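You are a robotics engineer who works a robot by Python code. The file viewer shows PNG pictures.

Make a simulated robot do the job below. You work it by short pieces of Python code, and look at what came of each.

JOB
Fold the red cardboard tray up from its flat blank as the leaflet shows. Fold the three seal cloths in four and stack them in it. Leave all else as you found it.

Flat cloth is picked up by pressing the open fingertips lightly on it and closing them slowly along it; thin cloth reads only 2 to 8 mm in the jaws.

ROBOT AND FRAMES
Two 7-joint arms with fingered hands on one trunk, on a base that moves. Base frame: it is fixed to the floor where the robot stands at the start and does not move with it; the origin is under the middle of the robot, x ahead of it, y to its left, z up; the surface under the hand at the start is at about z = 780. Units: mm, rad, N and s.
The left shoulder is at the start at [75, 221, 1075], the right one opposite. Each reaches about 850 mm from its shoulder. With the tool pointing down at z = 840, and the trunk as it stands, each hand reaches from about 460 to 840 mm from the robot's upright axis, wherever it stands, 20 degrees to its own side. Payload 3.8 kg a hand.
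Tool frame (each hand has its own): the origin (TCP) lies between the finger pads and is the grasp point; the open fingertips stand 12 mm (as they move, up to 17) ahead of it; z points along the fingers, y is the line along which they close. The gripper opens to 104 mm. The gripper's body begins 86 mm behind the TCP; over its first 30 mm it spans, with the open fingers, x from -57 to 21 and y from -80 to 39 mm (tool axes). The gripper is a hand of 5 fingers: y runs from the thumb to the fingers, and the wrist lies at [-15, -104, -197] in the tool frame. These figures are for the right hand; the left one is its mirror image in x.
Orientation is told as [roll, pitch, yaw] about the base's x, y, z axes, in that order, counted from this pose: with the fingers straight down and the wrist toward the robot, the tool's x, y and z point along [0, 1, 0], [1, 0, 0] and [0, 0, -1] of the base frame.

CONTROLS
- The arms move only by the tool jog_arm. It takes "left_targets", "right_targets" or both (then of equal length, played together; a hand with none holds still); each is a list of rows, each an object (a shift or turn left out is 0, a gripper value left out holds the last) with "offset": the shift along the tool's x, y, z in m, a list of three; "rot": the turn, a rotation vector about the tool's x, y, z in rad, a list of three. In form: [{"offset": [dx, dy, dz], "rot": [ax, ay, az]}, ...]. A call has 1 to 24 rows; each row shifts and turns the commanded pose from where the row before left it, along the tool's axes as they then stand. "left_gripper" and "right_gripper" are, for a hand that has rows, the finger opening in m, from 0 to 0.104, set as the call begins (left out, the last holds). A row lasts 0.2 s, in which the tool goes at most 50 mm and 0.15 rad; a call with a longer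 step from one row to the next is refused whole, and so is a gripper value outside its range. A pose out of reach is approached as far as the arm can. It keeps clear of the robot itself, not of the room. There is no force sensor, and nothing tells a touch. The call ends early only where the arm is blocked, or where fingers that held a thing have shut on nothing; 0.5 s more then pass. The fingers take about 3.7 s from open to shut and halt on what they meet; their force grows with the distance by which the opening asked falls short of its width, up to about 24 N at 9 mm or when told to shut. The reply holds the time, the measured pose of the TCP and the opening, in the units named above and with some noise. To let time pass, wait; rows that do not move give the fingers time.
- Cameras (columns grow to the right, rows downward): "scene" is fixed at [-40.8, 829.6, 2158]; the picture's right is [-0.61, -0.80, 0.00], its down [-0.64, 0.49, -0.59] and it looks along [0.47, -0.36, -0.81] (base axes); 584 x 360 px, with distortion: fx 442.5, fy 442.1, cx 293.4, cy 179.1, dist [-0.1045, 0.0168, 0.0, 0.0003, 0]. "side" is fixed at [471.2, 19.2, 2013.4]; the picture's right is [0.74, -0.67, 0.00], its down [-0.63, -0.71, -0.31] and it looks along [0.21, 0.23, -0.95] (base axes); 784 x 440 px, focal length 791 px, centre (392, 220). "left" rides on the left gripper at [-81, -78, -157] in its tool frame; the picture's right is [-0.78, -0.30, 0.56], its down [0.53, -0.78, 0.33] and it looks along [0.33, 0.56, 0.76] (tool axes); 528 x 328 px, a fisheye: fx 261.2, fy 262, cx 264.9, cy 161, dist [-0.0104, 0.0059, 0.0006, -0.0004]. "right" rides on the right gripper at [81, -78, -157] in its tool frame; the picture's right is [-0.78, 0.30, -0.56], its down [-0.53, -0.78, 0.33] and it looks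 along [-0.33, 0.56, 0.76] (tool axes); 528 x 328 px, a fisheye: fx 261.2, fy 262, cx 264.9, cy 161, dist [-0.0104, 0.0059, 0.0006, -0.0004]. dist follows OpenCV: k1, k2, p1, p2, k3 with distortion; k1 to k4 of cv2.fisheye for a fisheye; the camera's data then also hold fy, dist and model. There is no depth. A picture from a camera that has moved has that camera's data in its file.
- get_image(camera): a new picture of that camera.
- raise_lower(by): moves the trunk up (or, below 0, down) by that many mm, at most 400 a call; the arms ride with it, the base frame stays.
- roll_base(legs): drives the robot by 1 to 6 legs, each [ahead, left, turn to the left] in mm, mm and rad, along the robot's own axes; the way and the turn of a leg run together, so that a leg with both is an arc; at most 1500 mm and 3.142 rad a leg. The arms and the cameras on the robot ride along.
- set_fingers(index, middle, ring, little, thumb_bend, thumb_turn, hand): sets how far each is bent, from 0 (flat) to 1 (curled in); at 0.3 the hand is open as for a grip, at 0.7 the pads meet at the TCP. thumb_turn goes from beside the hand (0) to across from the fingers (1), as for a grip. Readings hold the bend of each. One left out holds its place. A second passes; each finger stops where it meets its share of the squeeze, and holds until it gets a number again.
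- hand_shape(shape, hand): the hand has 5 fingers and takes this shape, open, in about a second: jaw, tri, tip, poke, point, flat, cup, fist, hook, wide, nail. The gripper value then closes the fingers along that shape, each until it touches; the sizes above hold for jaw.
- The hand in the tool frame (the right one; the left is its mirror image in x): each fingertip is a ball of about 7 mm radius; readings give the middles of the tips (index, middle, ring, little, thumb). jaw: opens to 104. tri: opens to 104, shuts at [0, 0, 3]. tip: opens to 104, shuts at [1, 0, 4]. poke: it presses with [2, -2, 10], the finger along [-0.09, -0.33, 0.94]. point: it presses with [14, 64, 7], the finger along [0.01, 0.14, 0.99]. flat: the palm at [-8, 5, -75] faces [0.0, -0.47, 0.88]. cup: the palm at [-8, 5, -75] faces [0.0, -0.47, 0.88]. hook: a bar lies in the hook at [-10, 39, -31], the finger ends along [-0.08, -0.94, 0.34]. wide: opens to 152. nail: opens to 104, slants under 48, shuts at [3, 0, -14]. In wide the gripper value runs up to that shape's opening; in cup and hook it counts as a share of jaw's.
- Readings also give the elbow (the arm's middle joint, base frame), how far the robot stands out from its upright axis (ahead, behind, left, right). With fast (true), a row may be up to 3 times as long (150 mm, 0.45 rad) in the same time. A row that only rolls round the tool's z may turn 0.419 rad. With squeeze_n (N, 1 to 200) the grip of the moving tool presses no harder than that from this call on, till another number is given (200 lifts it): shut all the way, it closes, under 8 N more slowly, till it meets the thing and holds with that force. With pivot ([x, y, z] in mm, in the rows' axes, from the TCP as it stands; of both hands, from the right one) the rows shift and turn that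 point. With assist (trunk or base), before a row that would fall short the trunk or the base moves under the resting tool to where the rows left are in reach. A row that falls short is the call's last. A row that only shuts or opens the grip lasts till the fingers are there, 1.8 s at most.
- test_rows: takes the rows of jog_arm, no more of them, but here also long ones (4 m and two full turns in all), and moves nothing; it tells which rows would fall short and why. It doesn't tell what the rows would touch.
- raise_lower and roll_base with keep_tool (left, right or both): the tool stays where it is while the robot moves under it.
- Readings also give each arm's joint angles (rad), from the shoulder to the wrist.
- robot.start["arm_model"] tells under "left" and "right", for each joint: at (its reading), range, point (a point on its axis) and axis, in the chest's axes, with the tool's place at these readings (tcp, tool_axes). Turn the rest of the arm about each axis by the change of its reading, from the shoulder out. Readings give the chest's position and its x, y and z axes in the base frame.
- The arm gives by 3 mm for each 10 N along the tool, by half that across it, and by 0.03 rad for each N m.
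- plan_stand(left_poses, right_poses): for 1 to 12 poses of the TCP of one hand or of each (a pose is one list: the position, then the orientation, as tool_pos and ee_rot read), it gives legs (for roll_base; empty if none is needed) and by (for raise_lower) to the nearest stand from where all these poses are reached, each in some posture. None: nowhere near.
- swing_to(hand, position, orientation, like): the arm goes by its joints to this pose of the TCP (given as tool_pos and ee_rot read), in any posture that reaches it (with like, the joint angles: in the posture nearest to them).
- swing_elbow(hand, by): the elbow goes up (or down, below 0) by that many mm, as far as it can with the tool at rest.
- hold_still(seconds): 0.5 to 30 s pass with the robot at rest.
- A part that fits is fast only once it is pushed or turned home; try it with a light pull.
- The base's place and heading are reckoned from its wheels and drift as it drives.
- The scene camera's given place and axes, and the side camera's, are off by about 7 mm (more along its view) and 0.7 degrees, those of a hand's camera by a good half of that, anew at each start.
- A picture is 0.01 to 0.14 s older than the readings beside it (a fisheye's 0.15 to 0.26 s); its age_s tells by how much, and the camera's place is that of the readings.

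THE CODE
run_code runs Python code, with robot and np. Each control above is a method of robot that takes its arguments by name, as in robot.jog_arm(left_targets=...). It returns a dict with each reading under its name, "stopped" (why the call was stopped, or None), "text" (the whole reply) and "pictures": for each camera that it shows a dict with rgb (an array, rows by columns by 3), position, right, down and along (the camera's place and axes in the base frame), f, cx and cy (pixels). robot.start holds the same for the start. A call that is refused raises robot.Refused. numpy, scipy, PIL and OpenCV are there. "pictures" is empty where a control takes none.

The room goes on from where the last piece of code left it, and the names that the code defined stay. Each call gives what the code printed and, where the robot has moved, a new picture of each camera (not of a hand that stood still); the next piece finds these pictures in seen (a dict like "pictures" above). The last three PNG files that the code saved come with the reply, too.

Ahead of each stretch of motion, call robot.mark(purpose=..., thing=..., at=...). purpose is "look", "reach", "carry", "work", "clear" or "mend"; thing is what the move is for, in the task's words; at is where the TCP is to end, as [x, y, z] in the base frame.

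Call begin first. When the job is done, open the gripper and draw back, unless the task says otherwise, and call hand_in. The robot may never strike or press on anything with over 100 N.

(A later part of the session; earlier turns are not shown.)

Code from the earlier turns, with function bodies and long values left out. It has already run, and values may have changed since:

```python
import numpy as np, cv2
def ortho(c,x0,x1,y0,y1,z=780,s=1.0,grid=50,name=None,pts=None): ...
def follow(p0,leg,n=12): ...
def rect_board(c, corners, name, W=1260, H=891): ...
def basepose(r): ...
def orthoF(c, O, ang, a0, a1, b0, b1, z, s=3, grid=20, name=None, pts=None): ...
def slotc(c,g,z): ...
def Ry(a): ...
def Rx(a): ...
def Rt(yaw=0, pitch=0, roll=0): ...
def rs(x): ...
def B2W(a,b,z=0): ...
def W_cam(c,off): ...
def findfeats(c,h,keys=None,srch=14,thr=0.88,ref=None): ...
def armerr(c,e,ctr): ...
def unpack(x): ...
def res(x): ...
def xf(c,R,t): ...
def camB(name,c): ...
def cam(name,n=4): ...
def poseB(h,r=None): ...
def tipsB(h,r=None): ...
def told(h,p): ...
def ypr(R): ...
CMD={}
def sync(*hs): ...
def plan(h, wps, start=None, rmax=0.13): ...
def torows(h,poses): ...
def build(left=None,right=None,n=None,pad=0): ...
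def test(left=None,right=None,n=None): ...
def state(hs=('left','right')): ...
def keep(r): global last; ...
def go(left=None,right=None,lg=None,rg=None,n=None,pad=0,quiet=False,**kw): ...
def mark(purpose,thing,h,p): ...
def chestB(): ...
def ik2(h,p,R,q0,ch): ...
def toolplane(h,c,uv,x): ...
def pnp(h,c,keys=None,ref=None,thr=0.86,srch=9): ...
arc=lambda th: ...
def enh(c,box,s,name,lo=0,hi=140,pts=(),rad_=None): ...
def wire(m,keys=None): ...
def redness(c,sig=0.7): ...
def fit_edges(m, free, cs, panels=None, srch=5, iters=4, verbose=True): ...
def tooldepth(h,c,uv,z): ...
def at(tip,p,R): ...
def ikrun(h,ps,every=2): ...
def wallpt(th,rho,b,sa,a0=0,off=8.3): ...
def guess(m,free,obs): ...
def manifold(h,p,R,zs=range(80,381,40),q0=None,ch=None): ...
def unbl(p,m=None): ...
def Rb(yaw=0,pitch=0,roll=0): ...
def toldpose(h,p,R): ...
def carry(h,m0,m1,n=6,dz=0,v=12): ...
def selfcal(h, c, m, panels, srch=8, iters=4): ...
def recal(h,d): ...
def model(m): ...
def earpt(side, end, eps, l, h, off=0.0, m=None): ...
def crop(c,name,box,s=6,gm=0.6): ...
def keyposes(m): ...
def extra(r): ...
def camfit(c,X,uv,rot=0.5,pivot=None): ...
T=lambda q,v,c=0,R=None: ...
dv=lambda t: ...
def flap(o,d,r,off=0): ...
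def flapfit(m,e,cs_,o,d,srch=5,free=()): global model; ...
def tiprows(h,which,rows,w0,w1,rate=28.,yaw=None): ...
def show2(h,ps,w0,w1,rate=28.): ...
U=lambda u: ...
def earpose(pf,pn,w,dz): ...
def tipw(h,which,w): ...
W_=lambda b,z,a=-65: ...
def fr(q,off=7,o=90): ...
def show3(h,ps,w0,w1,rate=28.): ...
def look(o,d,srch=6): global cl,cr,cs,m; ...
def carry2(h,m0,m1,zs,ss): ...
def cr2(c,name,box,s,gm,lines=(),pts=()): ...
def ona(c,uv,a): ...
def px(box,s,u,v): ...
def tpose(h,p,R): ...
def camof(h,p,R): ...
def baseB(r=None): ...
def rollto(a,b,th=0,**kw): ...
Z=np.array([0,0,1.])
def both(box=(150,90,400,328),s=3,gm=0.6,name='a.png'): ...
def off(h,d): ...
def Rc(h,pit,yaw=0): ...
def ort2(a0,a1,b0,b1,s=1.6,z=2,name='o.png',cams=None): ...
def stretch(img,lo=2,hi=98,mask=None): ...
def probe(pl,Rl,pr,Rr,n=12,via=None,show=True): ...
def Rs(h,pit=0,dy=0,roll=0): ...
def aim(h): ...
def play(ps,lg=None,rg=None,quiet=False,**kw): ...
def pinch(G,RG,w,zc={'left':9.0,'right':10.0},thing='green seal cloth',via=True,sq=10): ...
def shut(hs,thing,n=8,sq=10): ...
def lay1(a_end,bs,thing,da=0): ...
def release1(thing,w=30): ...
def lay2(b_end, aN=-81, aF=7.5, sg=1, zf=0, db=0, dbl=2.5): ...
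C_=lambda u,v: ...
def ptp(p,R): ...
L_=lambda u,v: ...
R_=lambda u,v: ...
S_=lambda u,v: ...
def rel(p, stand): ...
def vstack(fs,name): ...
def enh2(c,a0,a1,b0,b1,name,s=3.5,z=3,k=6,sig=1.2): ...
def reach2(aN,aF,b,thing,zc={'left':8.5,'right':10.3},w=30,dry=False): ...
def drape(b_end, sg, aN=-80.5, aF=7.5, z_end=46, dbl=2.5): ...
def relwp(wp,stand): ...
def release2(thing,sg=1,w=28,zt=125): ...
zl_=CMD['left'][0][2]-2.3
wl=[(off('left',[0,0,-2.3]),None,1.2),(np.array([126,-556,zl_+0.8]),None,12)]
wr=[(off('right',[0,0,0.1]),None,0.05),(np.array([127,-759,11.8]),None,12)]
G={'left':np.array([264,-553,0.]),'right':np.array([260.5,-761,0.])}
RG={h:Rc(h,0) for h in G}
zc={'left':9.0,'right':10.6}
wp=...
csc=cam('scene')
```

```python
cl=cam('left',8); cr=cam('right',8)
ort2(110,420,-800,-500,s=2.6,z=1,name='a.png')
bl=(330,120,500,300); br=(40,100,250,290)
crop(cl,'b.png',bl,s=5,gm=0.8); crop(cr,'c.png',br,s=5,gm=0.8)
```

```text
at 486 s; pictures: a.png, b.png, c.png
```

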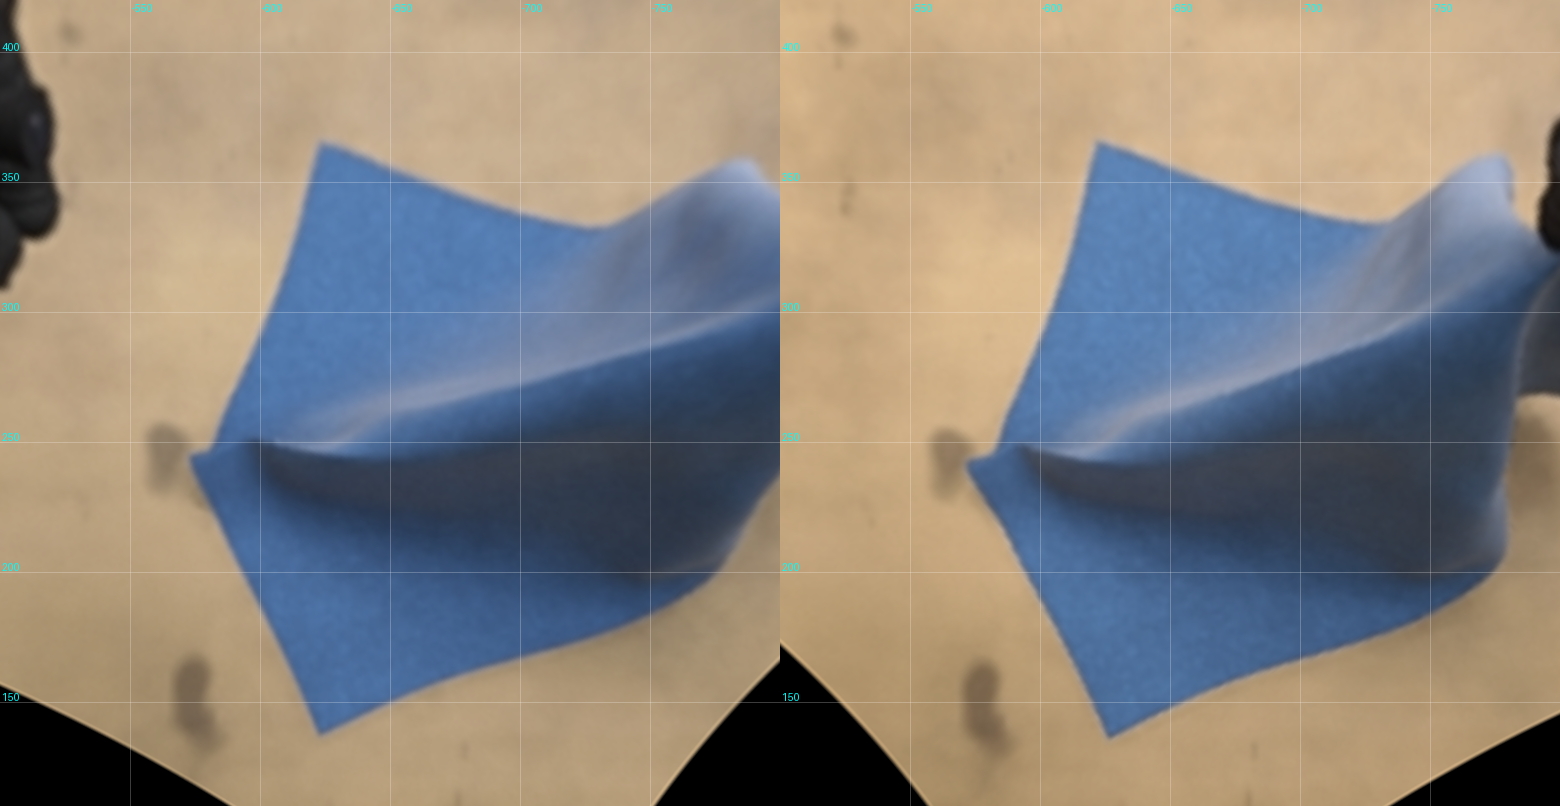

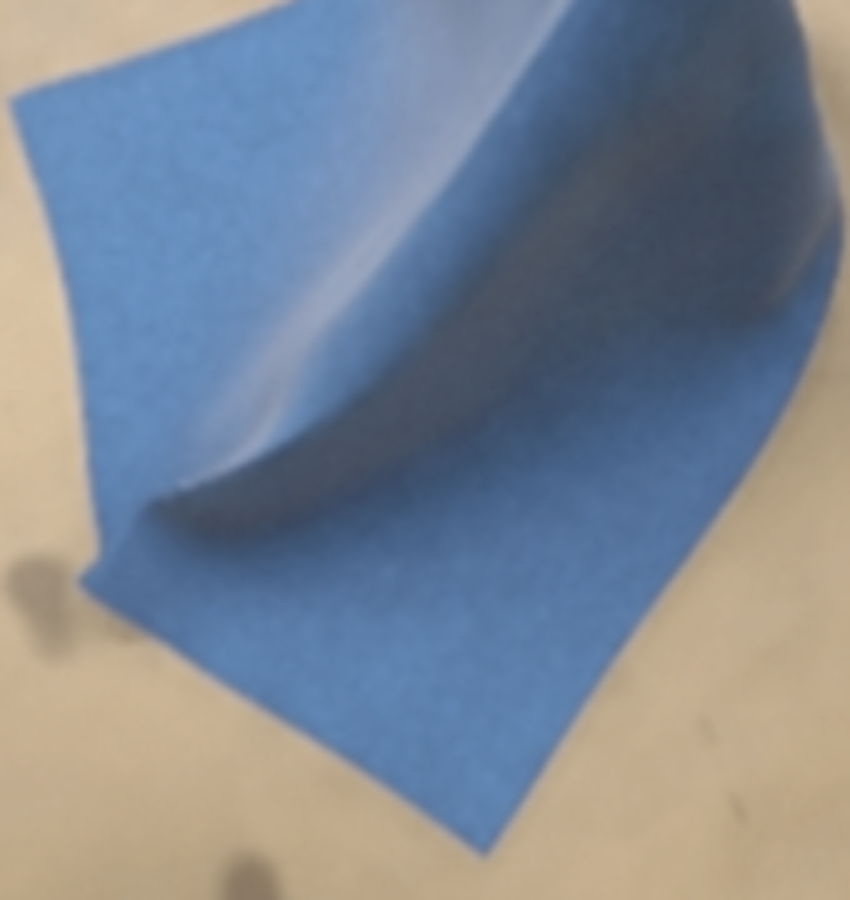

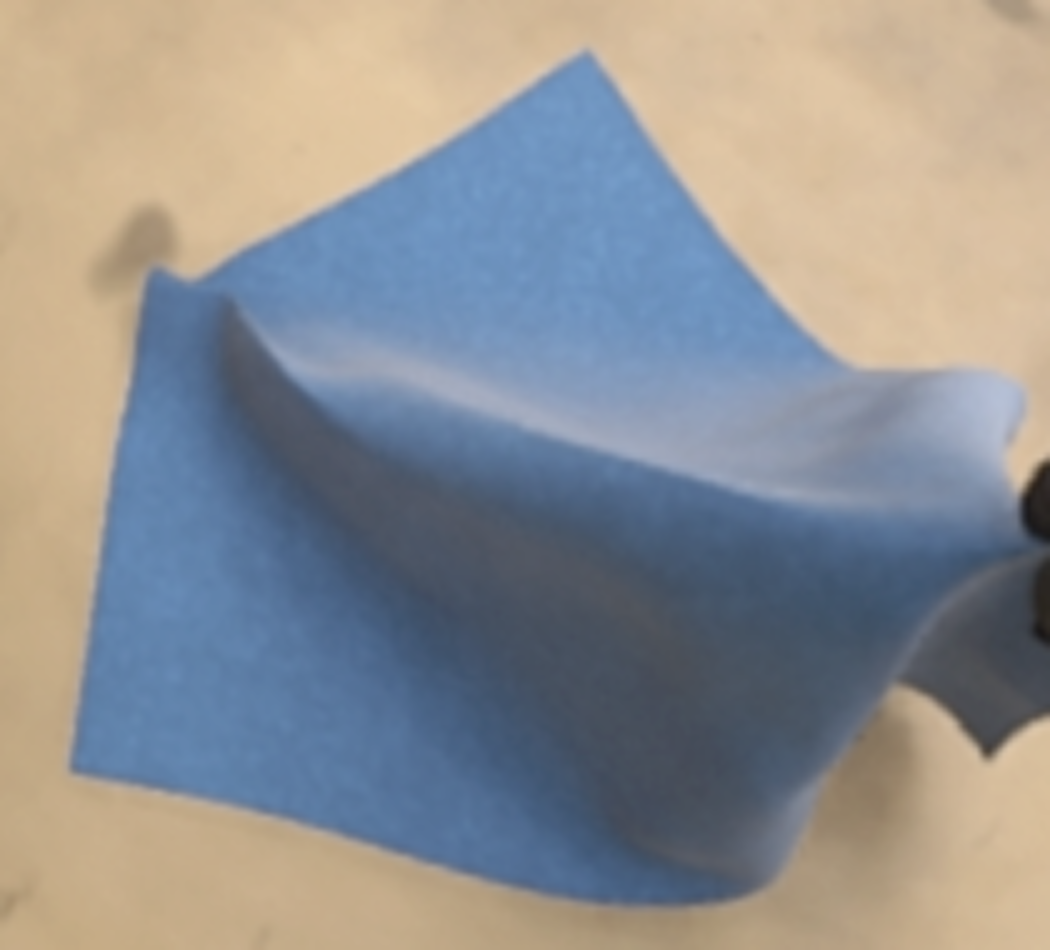

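```python
RLc=Rc('left',0)
wl=[(np.array([256,-560,92.]),RLc,16,20),(np.array([248,-604,40.]),RLc,15,10),(np.array([247.5,-606,19.]),RLc,8),(np.array([247.5,-606,9.]),RLc,4)]
wr=[(off('right',[0,-3,-11]),None,2)]
mark('mend','blue seal cloth',h='left',p=wl[-1][0])
go(left=wl,right=wr,lg=25,pad=1)
cl=cam('left'); cr=cam('right')
ort2(110,420,-800,-500,s=2.6,z=1,name='a.png')
both(box=(0,60,400,328),s=2,name='b.png')
```

```text
left p [ 246.8 -607.3   11.5] ypr [-4.7  0.  -3. ] err [-0.7 -1.3  2.5] [ 0.  -0.  -0.2] w 24.5 q [ 1.69  0.26 -1.68  1.11  1.03 -0.94  0.99]
   tips [[265.3, -615.2, 7.9], [267.0, -598.1, 8.1], [269.4, -581.9, 9.7], [272.0, -566.4, 21.7], [226.7, -605.9, 8.4]]
right p [ 258.9 -763.8  137.1] ypr [4.5 0.1 3.1] err [ 0.4 -1.3 -1.5] [ 0.1  0.1 -0. ] w 0.0 q [ 1.76  0.56 -1.38  1.21  1.15 -1.16  0.65]
   tips [[261.8, -757.3, 132.7], [264.4, -774.1, 131.1], [259.9, -791.0, 135.4], [264.6, -806.9, 146.3], [251.6, -765.6, 132.7]]
at 490 s; pictures: scene, right, left, side, _o.png, a.png, b.png
```

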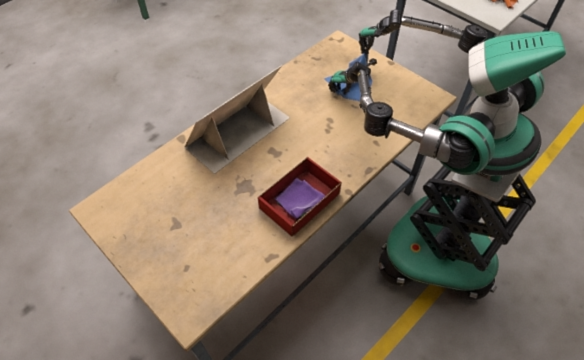

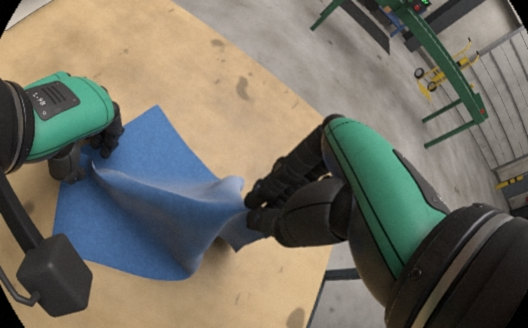

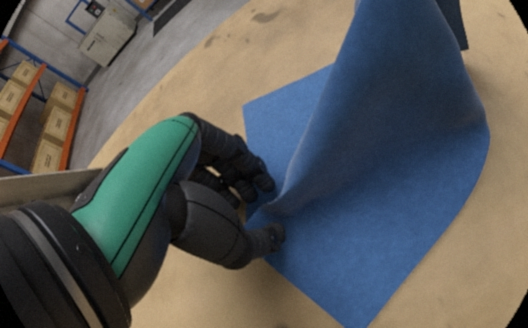

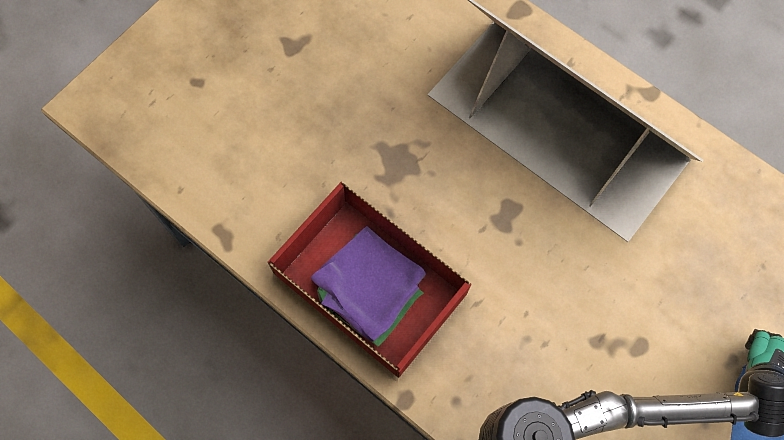

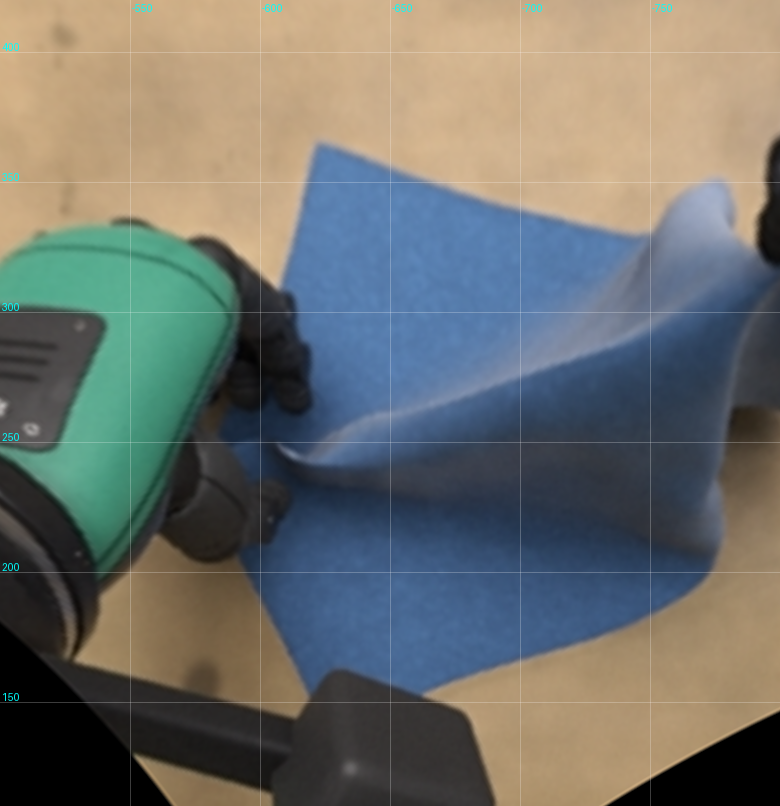

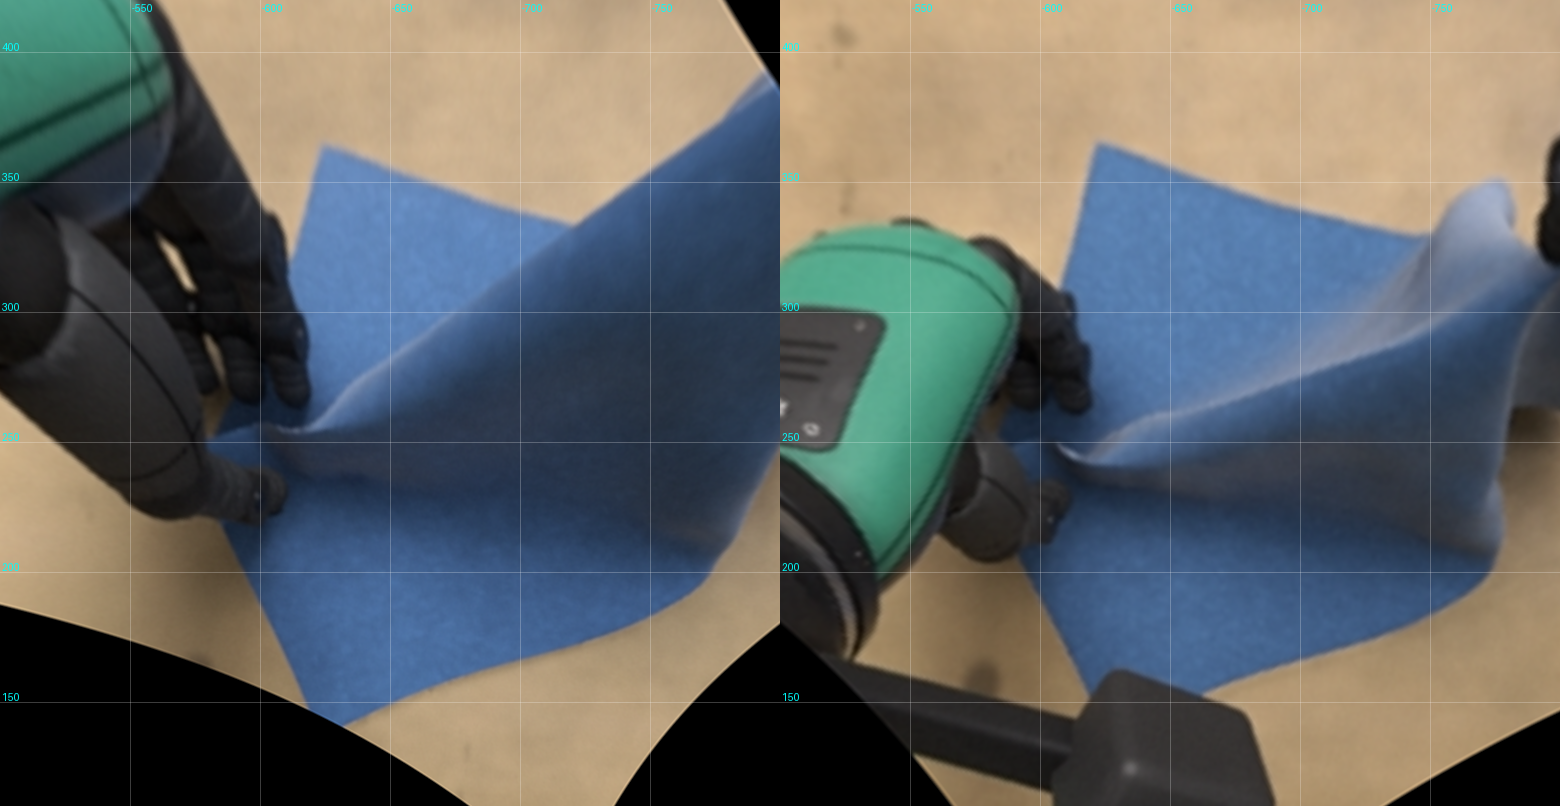

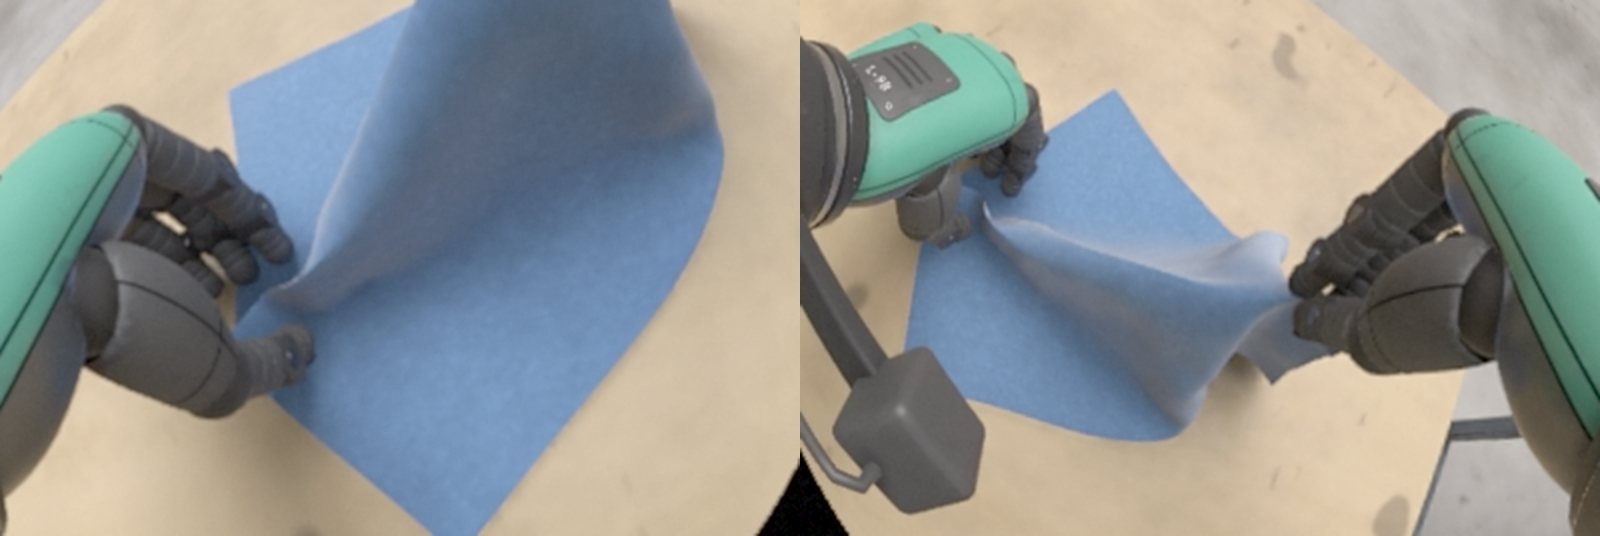

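```python
mark('mend','blue seal cloth',h='left',p=CMD['left'][0])
play({'left':[CMD['left']]*8},lg=0,squeeze_n=10)
print(last['left_fingertips'],last['right_fingertips'])
cl=cam('left'); cr=cam('right')
both(box=(0,60,400,328),s=2,name='b.png')
crop(cl,'a.png',(210,160,330,270),s=7,gm=0.6)
```

```text
left p [ 247.5 -607.6   12.2] ypr [-4.7  0.  -3. ] err [-0.  -1.6  3.2] [ 0.  -0.  -0.2] w 0.0 q [ 1.7   0.25 -1.7   1.11  1.05 -0.93  0.99]
   tips [[251.9, -614.4, 8.0], [253.9, -598.2, 6.4], [249.7, -580.0, 10.7], [251.6, -565.3, 21.9], [238.6, -607.5, 8.3]]
[[-6.2, 5.0, 4.5], [10.2, 5.6, 5.3], [27.7, 0.0, 0.1], [41.9, 0.6, -11.9], [-0.4, -8.8, 3.9]] [[6.0, 3.4, 4.8], [-11.0, 4.7, 5.4], [-27.3, -1.1, 0.3], [-42.9, 2.3, -11.5], [-1.5, -7.4, 4.4]]
at 493 s; pictures: scene, left, side, b.png, a.png
```

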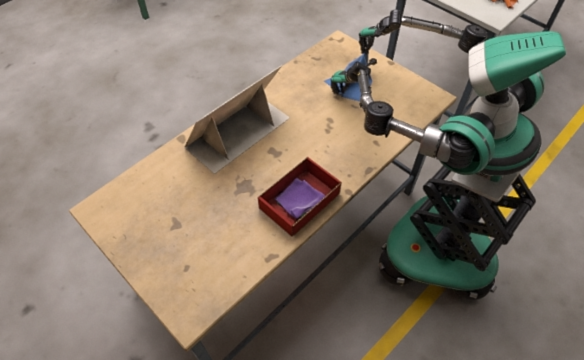

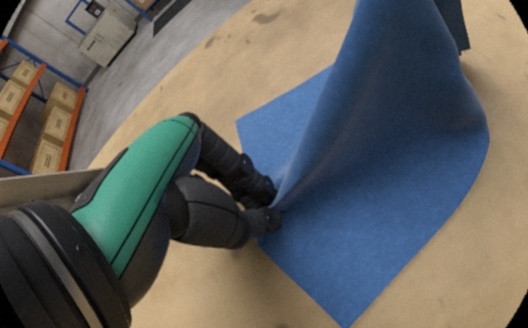

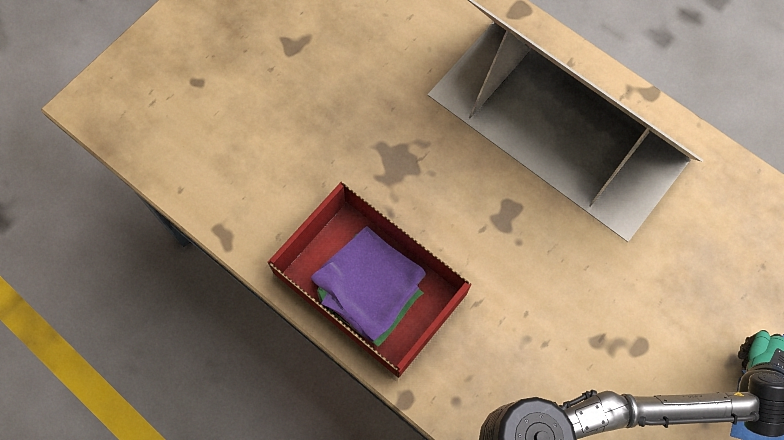

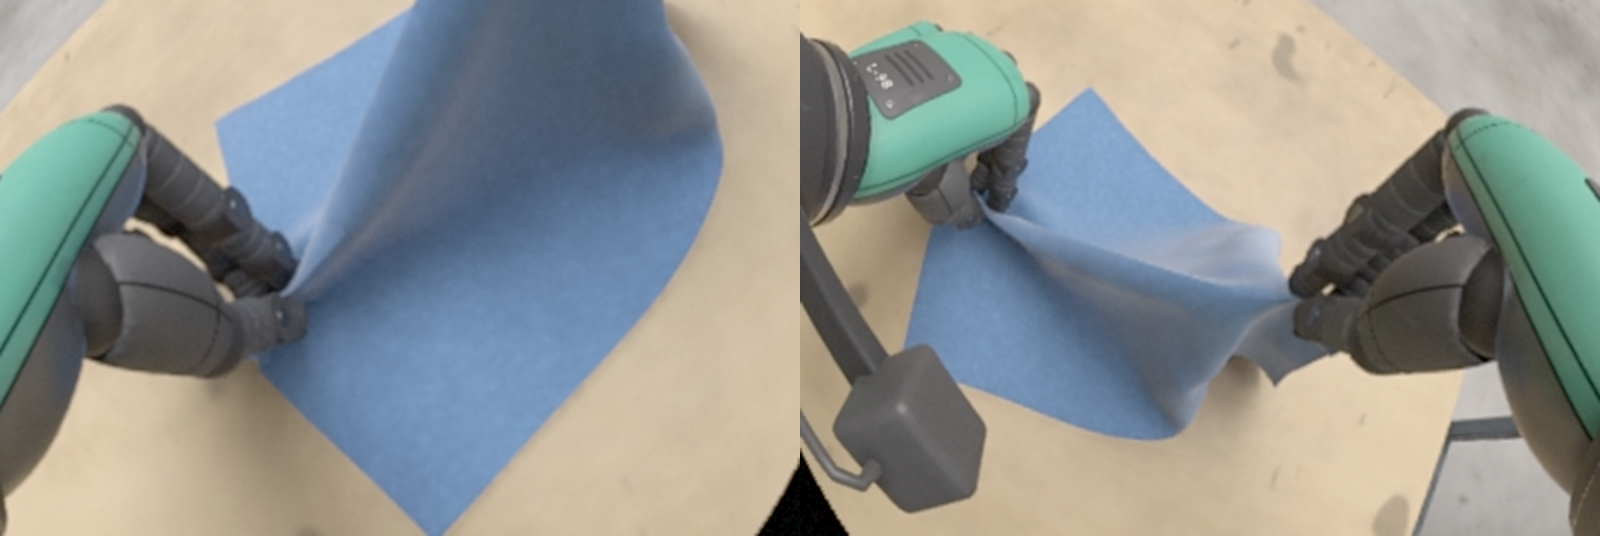

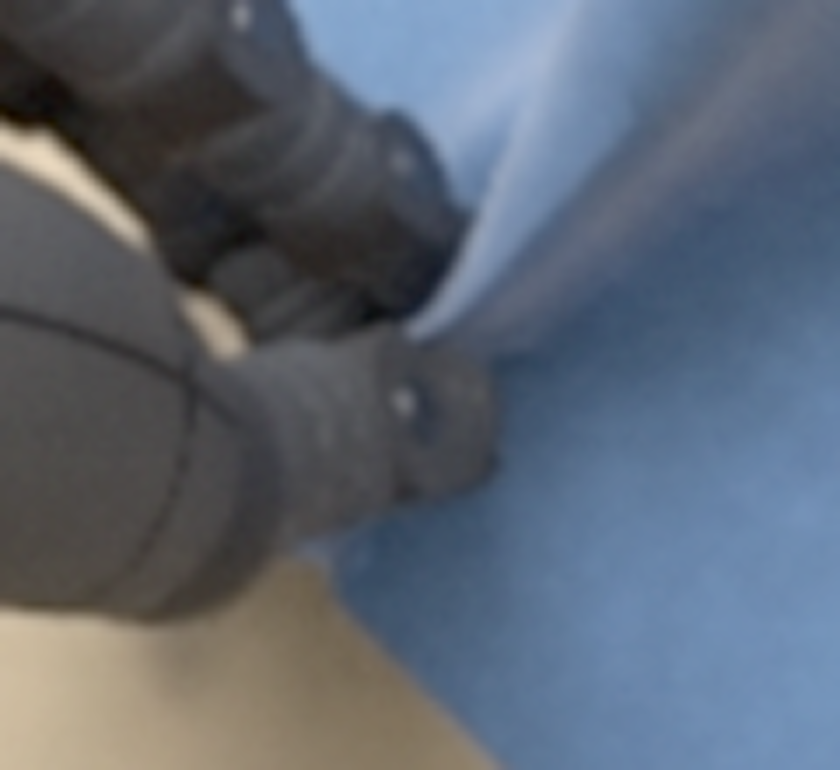

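```python
pR=CMD['right'][0].copy(); pL=CMD['left'][0].copy()
psL=[];psR=[]
zs=[13,18,25,34,45,57,70,83,96,109,122,134,143,148]
for i,z in enumerate(zs):
    t=(z-11)/137; zr=pR[2]+(148.5-pR[2])*t; Rr_=199+3*t; a=pL[0]+(259-pL[0])*t
    db=np.sqrt(Rr_**2-(zr-1.5*(1-t)-z)**2-(a-pR[0])**2)
    psL.append((np.array([a,pR[1]+db,z]),CMD['left'][1])); psR.append((np.array([pR[0],pR[1],zr]),CMD['right'][1]))
print(pL,[np.round(p[0],1).tolist() for p in psL[:4]],psL[-1][0])
mark('work','blue seal cloth',h='left',p=psL[-1][0])
play({'left':psL+[psL[-1]],'right':psR+[psR[-1]]})
cl=cam('left'); cr=cam('right'); csc=cam('scene')
both(box=(0,0,400,328),s=2,name='a.png')
crop(csc,'b.png',(290,20,410,140),s=7,gm=0.8)
```

```text
[ 247.5 -606.     9. ] [[247.7, -607.4, 13.0], [248.1, -603.7, 18.0], [248.7, -598.8, 25.0], [249.4, -593.1, 34.0]] [ 259.         -560.50123763  148.        ]
left p [ 258.8 -561.8  147.5] ypr [-4.6  0.1 -2.7] err [-0.2 -1.3 -0.5] [ 0.3  0.1 -0.1] w 0.0 q [ 1.89  0.37 -1.58  1.16  1.23 -1.11  0.8 ]
   tips [[263.3, -570.1, 143.1], [264.4, -552.3, 141.9], [261.0, -534.2, 146.1], [262.8, -519.5, 157.4], [249.9, -560.9, 143.5]]
right p [ 259.3 -764.2  146.7] ypr [4.5 0.1 3.1] err [ 0.8 -1.7 -1.8] [ 0.1  0.1 -0. ] w 0.0 q [ 1.79  0.55 -1.39  1.21  1.17 -1.17  0.65]
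   tips [[262.2, -757.7, 142.3], [264.8, -774.5, 140.7], [260.4, -791.4, 145.0], [265.1, -807.3, 155.9], [251.9, -765.4, 143.4]]
at 498 s; pictures: scene, right, left, side, a.png, b.png
```

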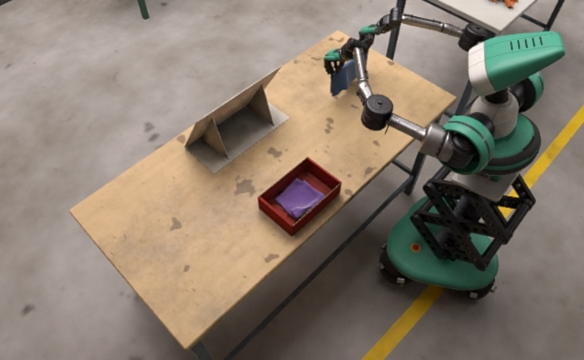

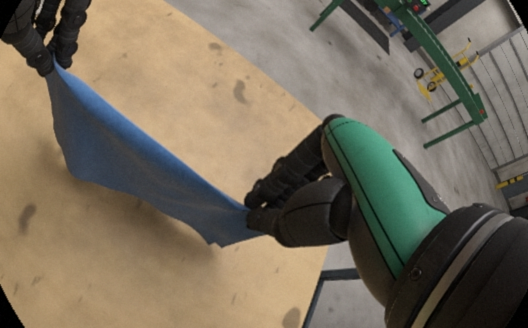

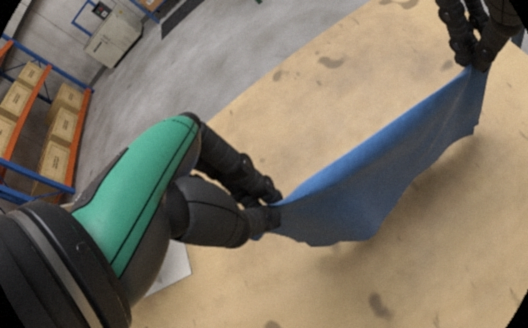

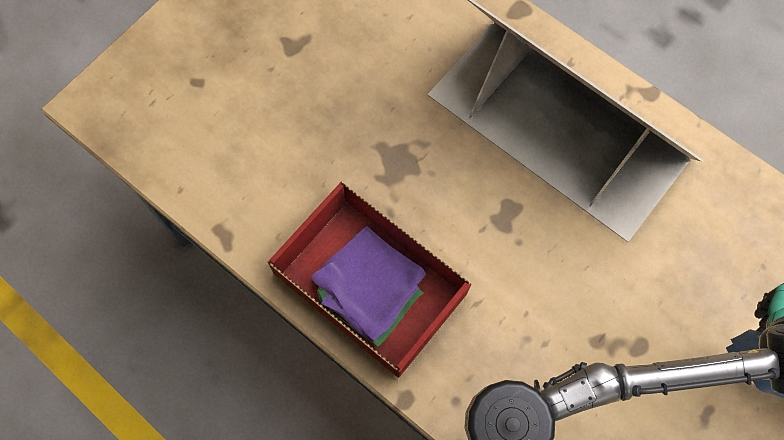

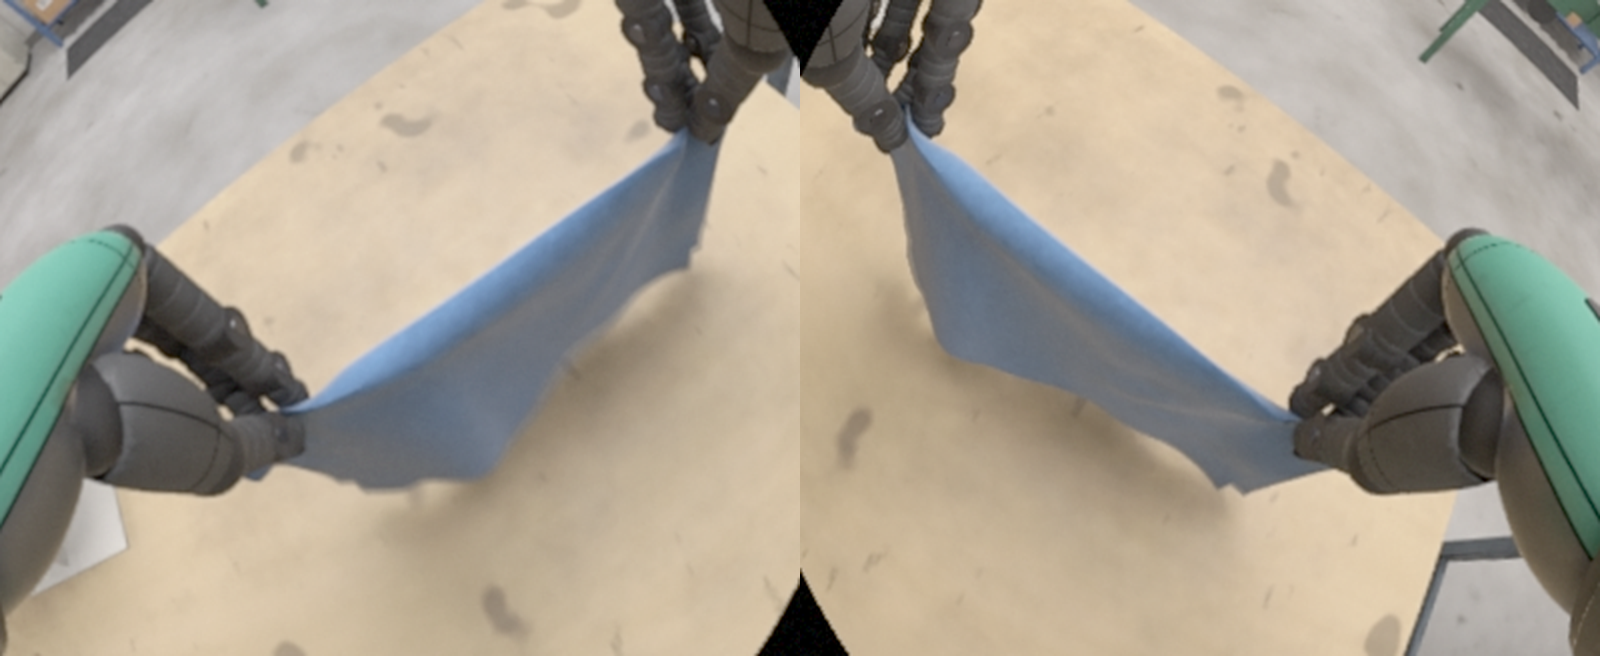

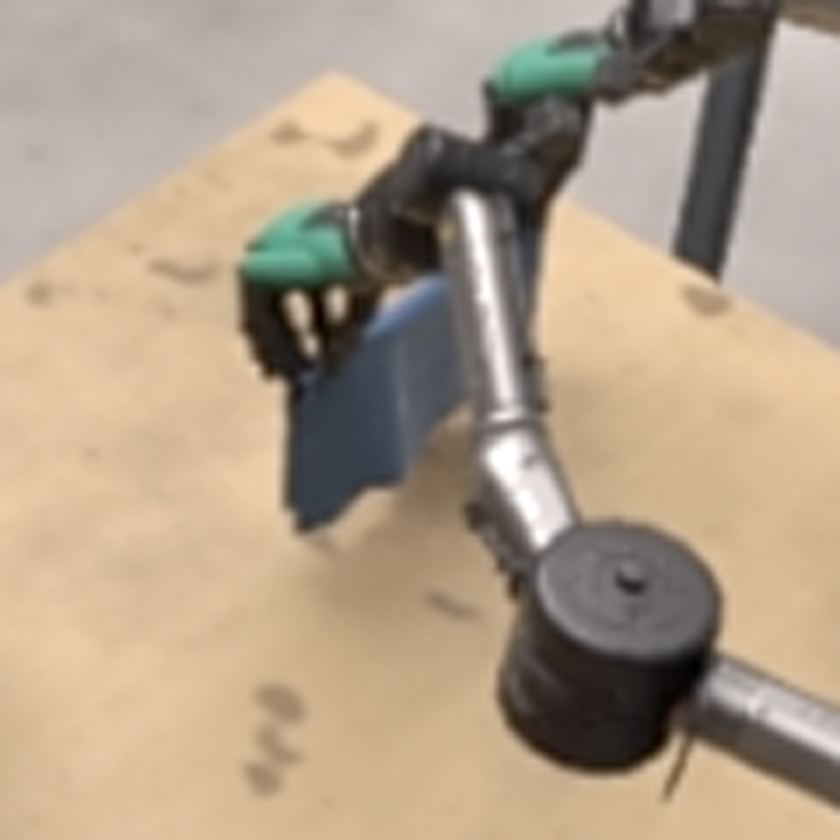

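```python
lay1(70,{'left':-559.5,'right':-762.5},'blue seal cloth')
print([l for l in last['text'].split('\n') if 'elbow' in l])
cl=cam('left'); cr=cam('right'); csc=cam('scene'); cs=cam('side')
both(box=(0,0,400,328),s=2,name='a.png')
ort2(20,260,-830,-490,s=2,z=3,name='b.png',cams=(cl,cr))
```

```text
left p [  69.2 -561.3   18.4] ypr [ -4.4 -25.1  -3. ] err [-0.8 -1.8  1.4] [ 0.  -0.1  0.1] w 0.0 q [ 1.6   0.78 -1.87  2.22  0.05 -1.27  1.76]
   tips [[75.1, -569.7, 16.6], [76.7, -552.0, 15.4], [71.9, -533.8, 17.0], [68.9, -518.7, 27.4], [64.6, -560.8, 10.8]]
right p [  70.3 -764.1   17.2] ypr [  4.3 -24.9   3.1] err [ 0.3 -1.6  0.2] [ 0.1  0.1 -0.2] w 0.0 q [ 1.33  1.11 -1.57  2.28  0.03 -1.08  1.56]
   tips [[75.4, -757.3, 15.3], [77.9, -774.3, 13.8], [72.1, -791.3, 15.2], [71.8, -807.6, 26.5], [65.4, -765.6, 10.1]]
['left_elbow: [564.8, 60.0, 1019.8]', 'right_elbow: [654.9, -815.9, 1002.9]']
at 502 s; pictures: scene, right, left, side, a.png, _o.png, b.png
```

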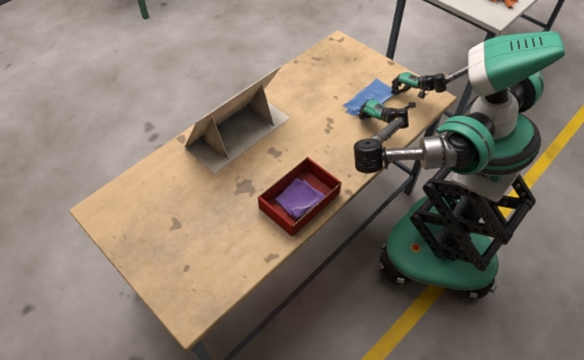

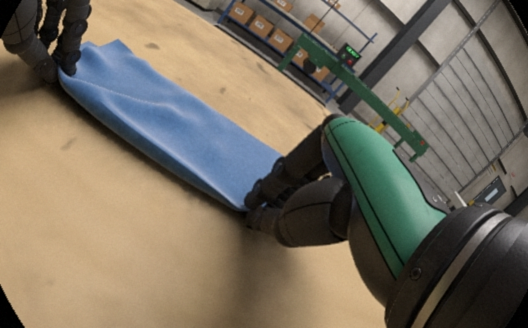

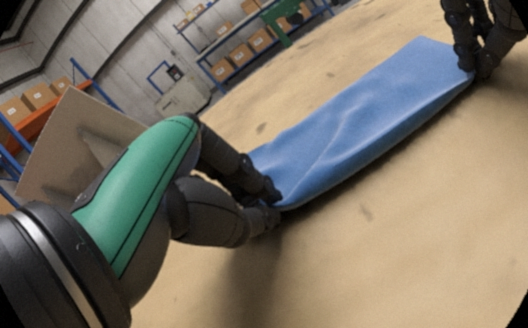

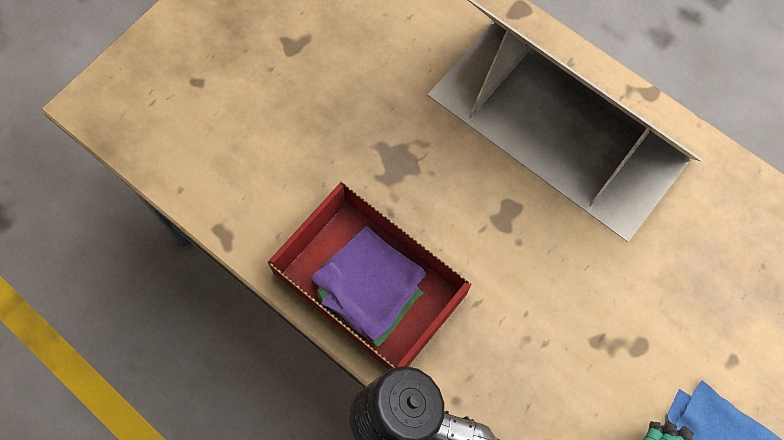

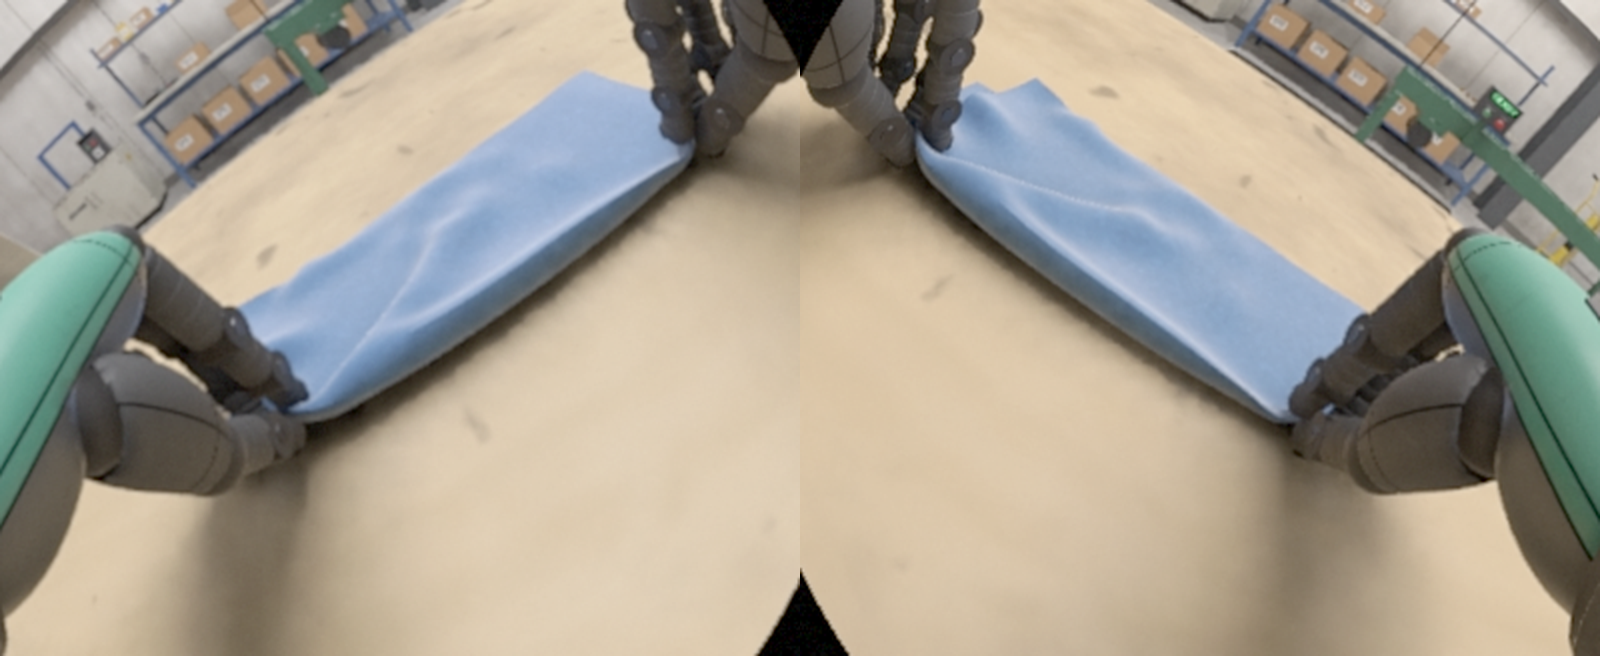

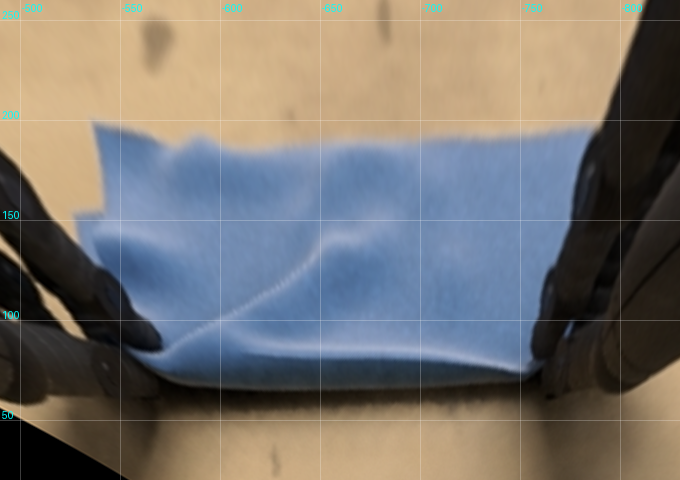

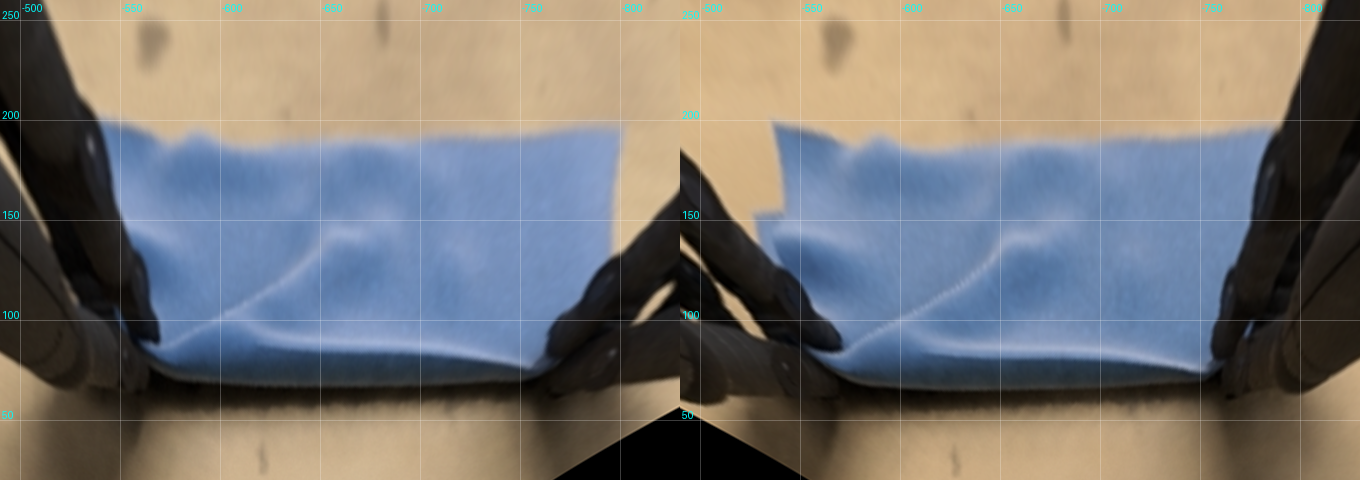

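```python
bs={'left':-559.5,'right':-762.5}
wp={h:[(np.array([100,bs[h],40.]),Rc(h,-20),12,15),(np.array([175,bs[h],112.]),Rc(h,-8),18,30),(np.array([262,bs[h],152.]),Rc(h,0),18)] for h in bs}
mark('mend','blue seal cloth',h='right',p=wp['right'][-1][0])
go(**wp,pad=2)
cl=cam('left',6); cr=cam('right',6); csc=cam('scene',8); cs=cam('side',8)
both(box=(0,0,400,328),s=2,name='a.png')
crop(csc,'b.png',(315,45,385,115),s=12,gm=0.8)
crop(cs,'c.png',(694,290,784,400),s=8,gm=0.6)
```

```text
left p [ 261.5 -560.8  150.9] ypr [-4.2  0.  -3.1] err [-0.5 -1.3 -1.1] [-0.1  0.   0.3] w 0.0 q [ 1.89  0.36 -1.57  1.15  1.23 -1.12  0.8 ]
   tips [[266.1, -569.1, 146.5], [267.1, -551.4, 145.3], [263.5, -533.3, 149.3], [265.2, -518.5, 160.5], [254.1, -560.2, 146.0]]
right p [ 262.3 -763.8  150.3] ypr [4.7 0.  3.2] err [ 0.3 -1.3 -1.7] [0.2 0.  0.2] w 0.0 q [ 1.79  0.55 -1.38  1.19  1.17 -1.17  0.63]
   tips [[266.6, -757.3, 146.2], [267.9, -774.1, 144.3], [263.5, -791.0, 148.5], [268.2, -806.9, 159.4], [254.3, -764.7, 146.3]]
at 507 s; pictures: scene, right, left, side, a.png, b.png, c.png
```

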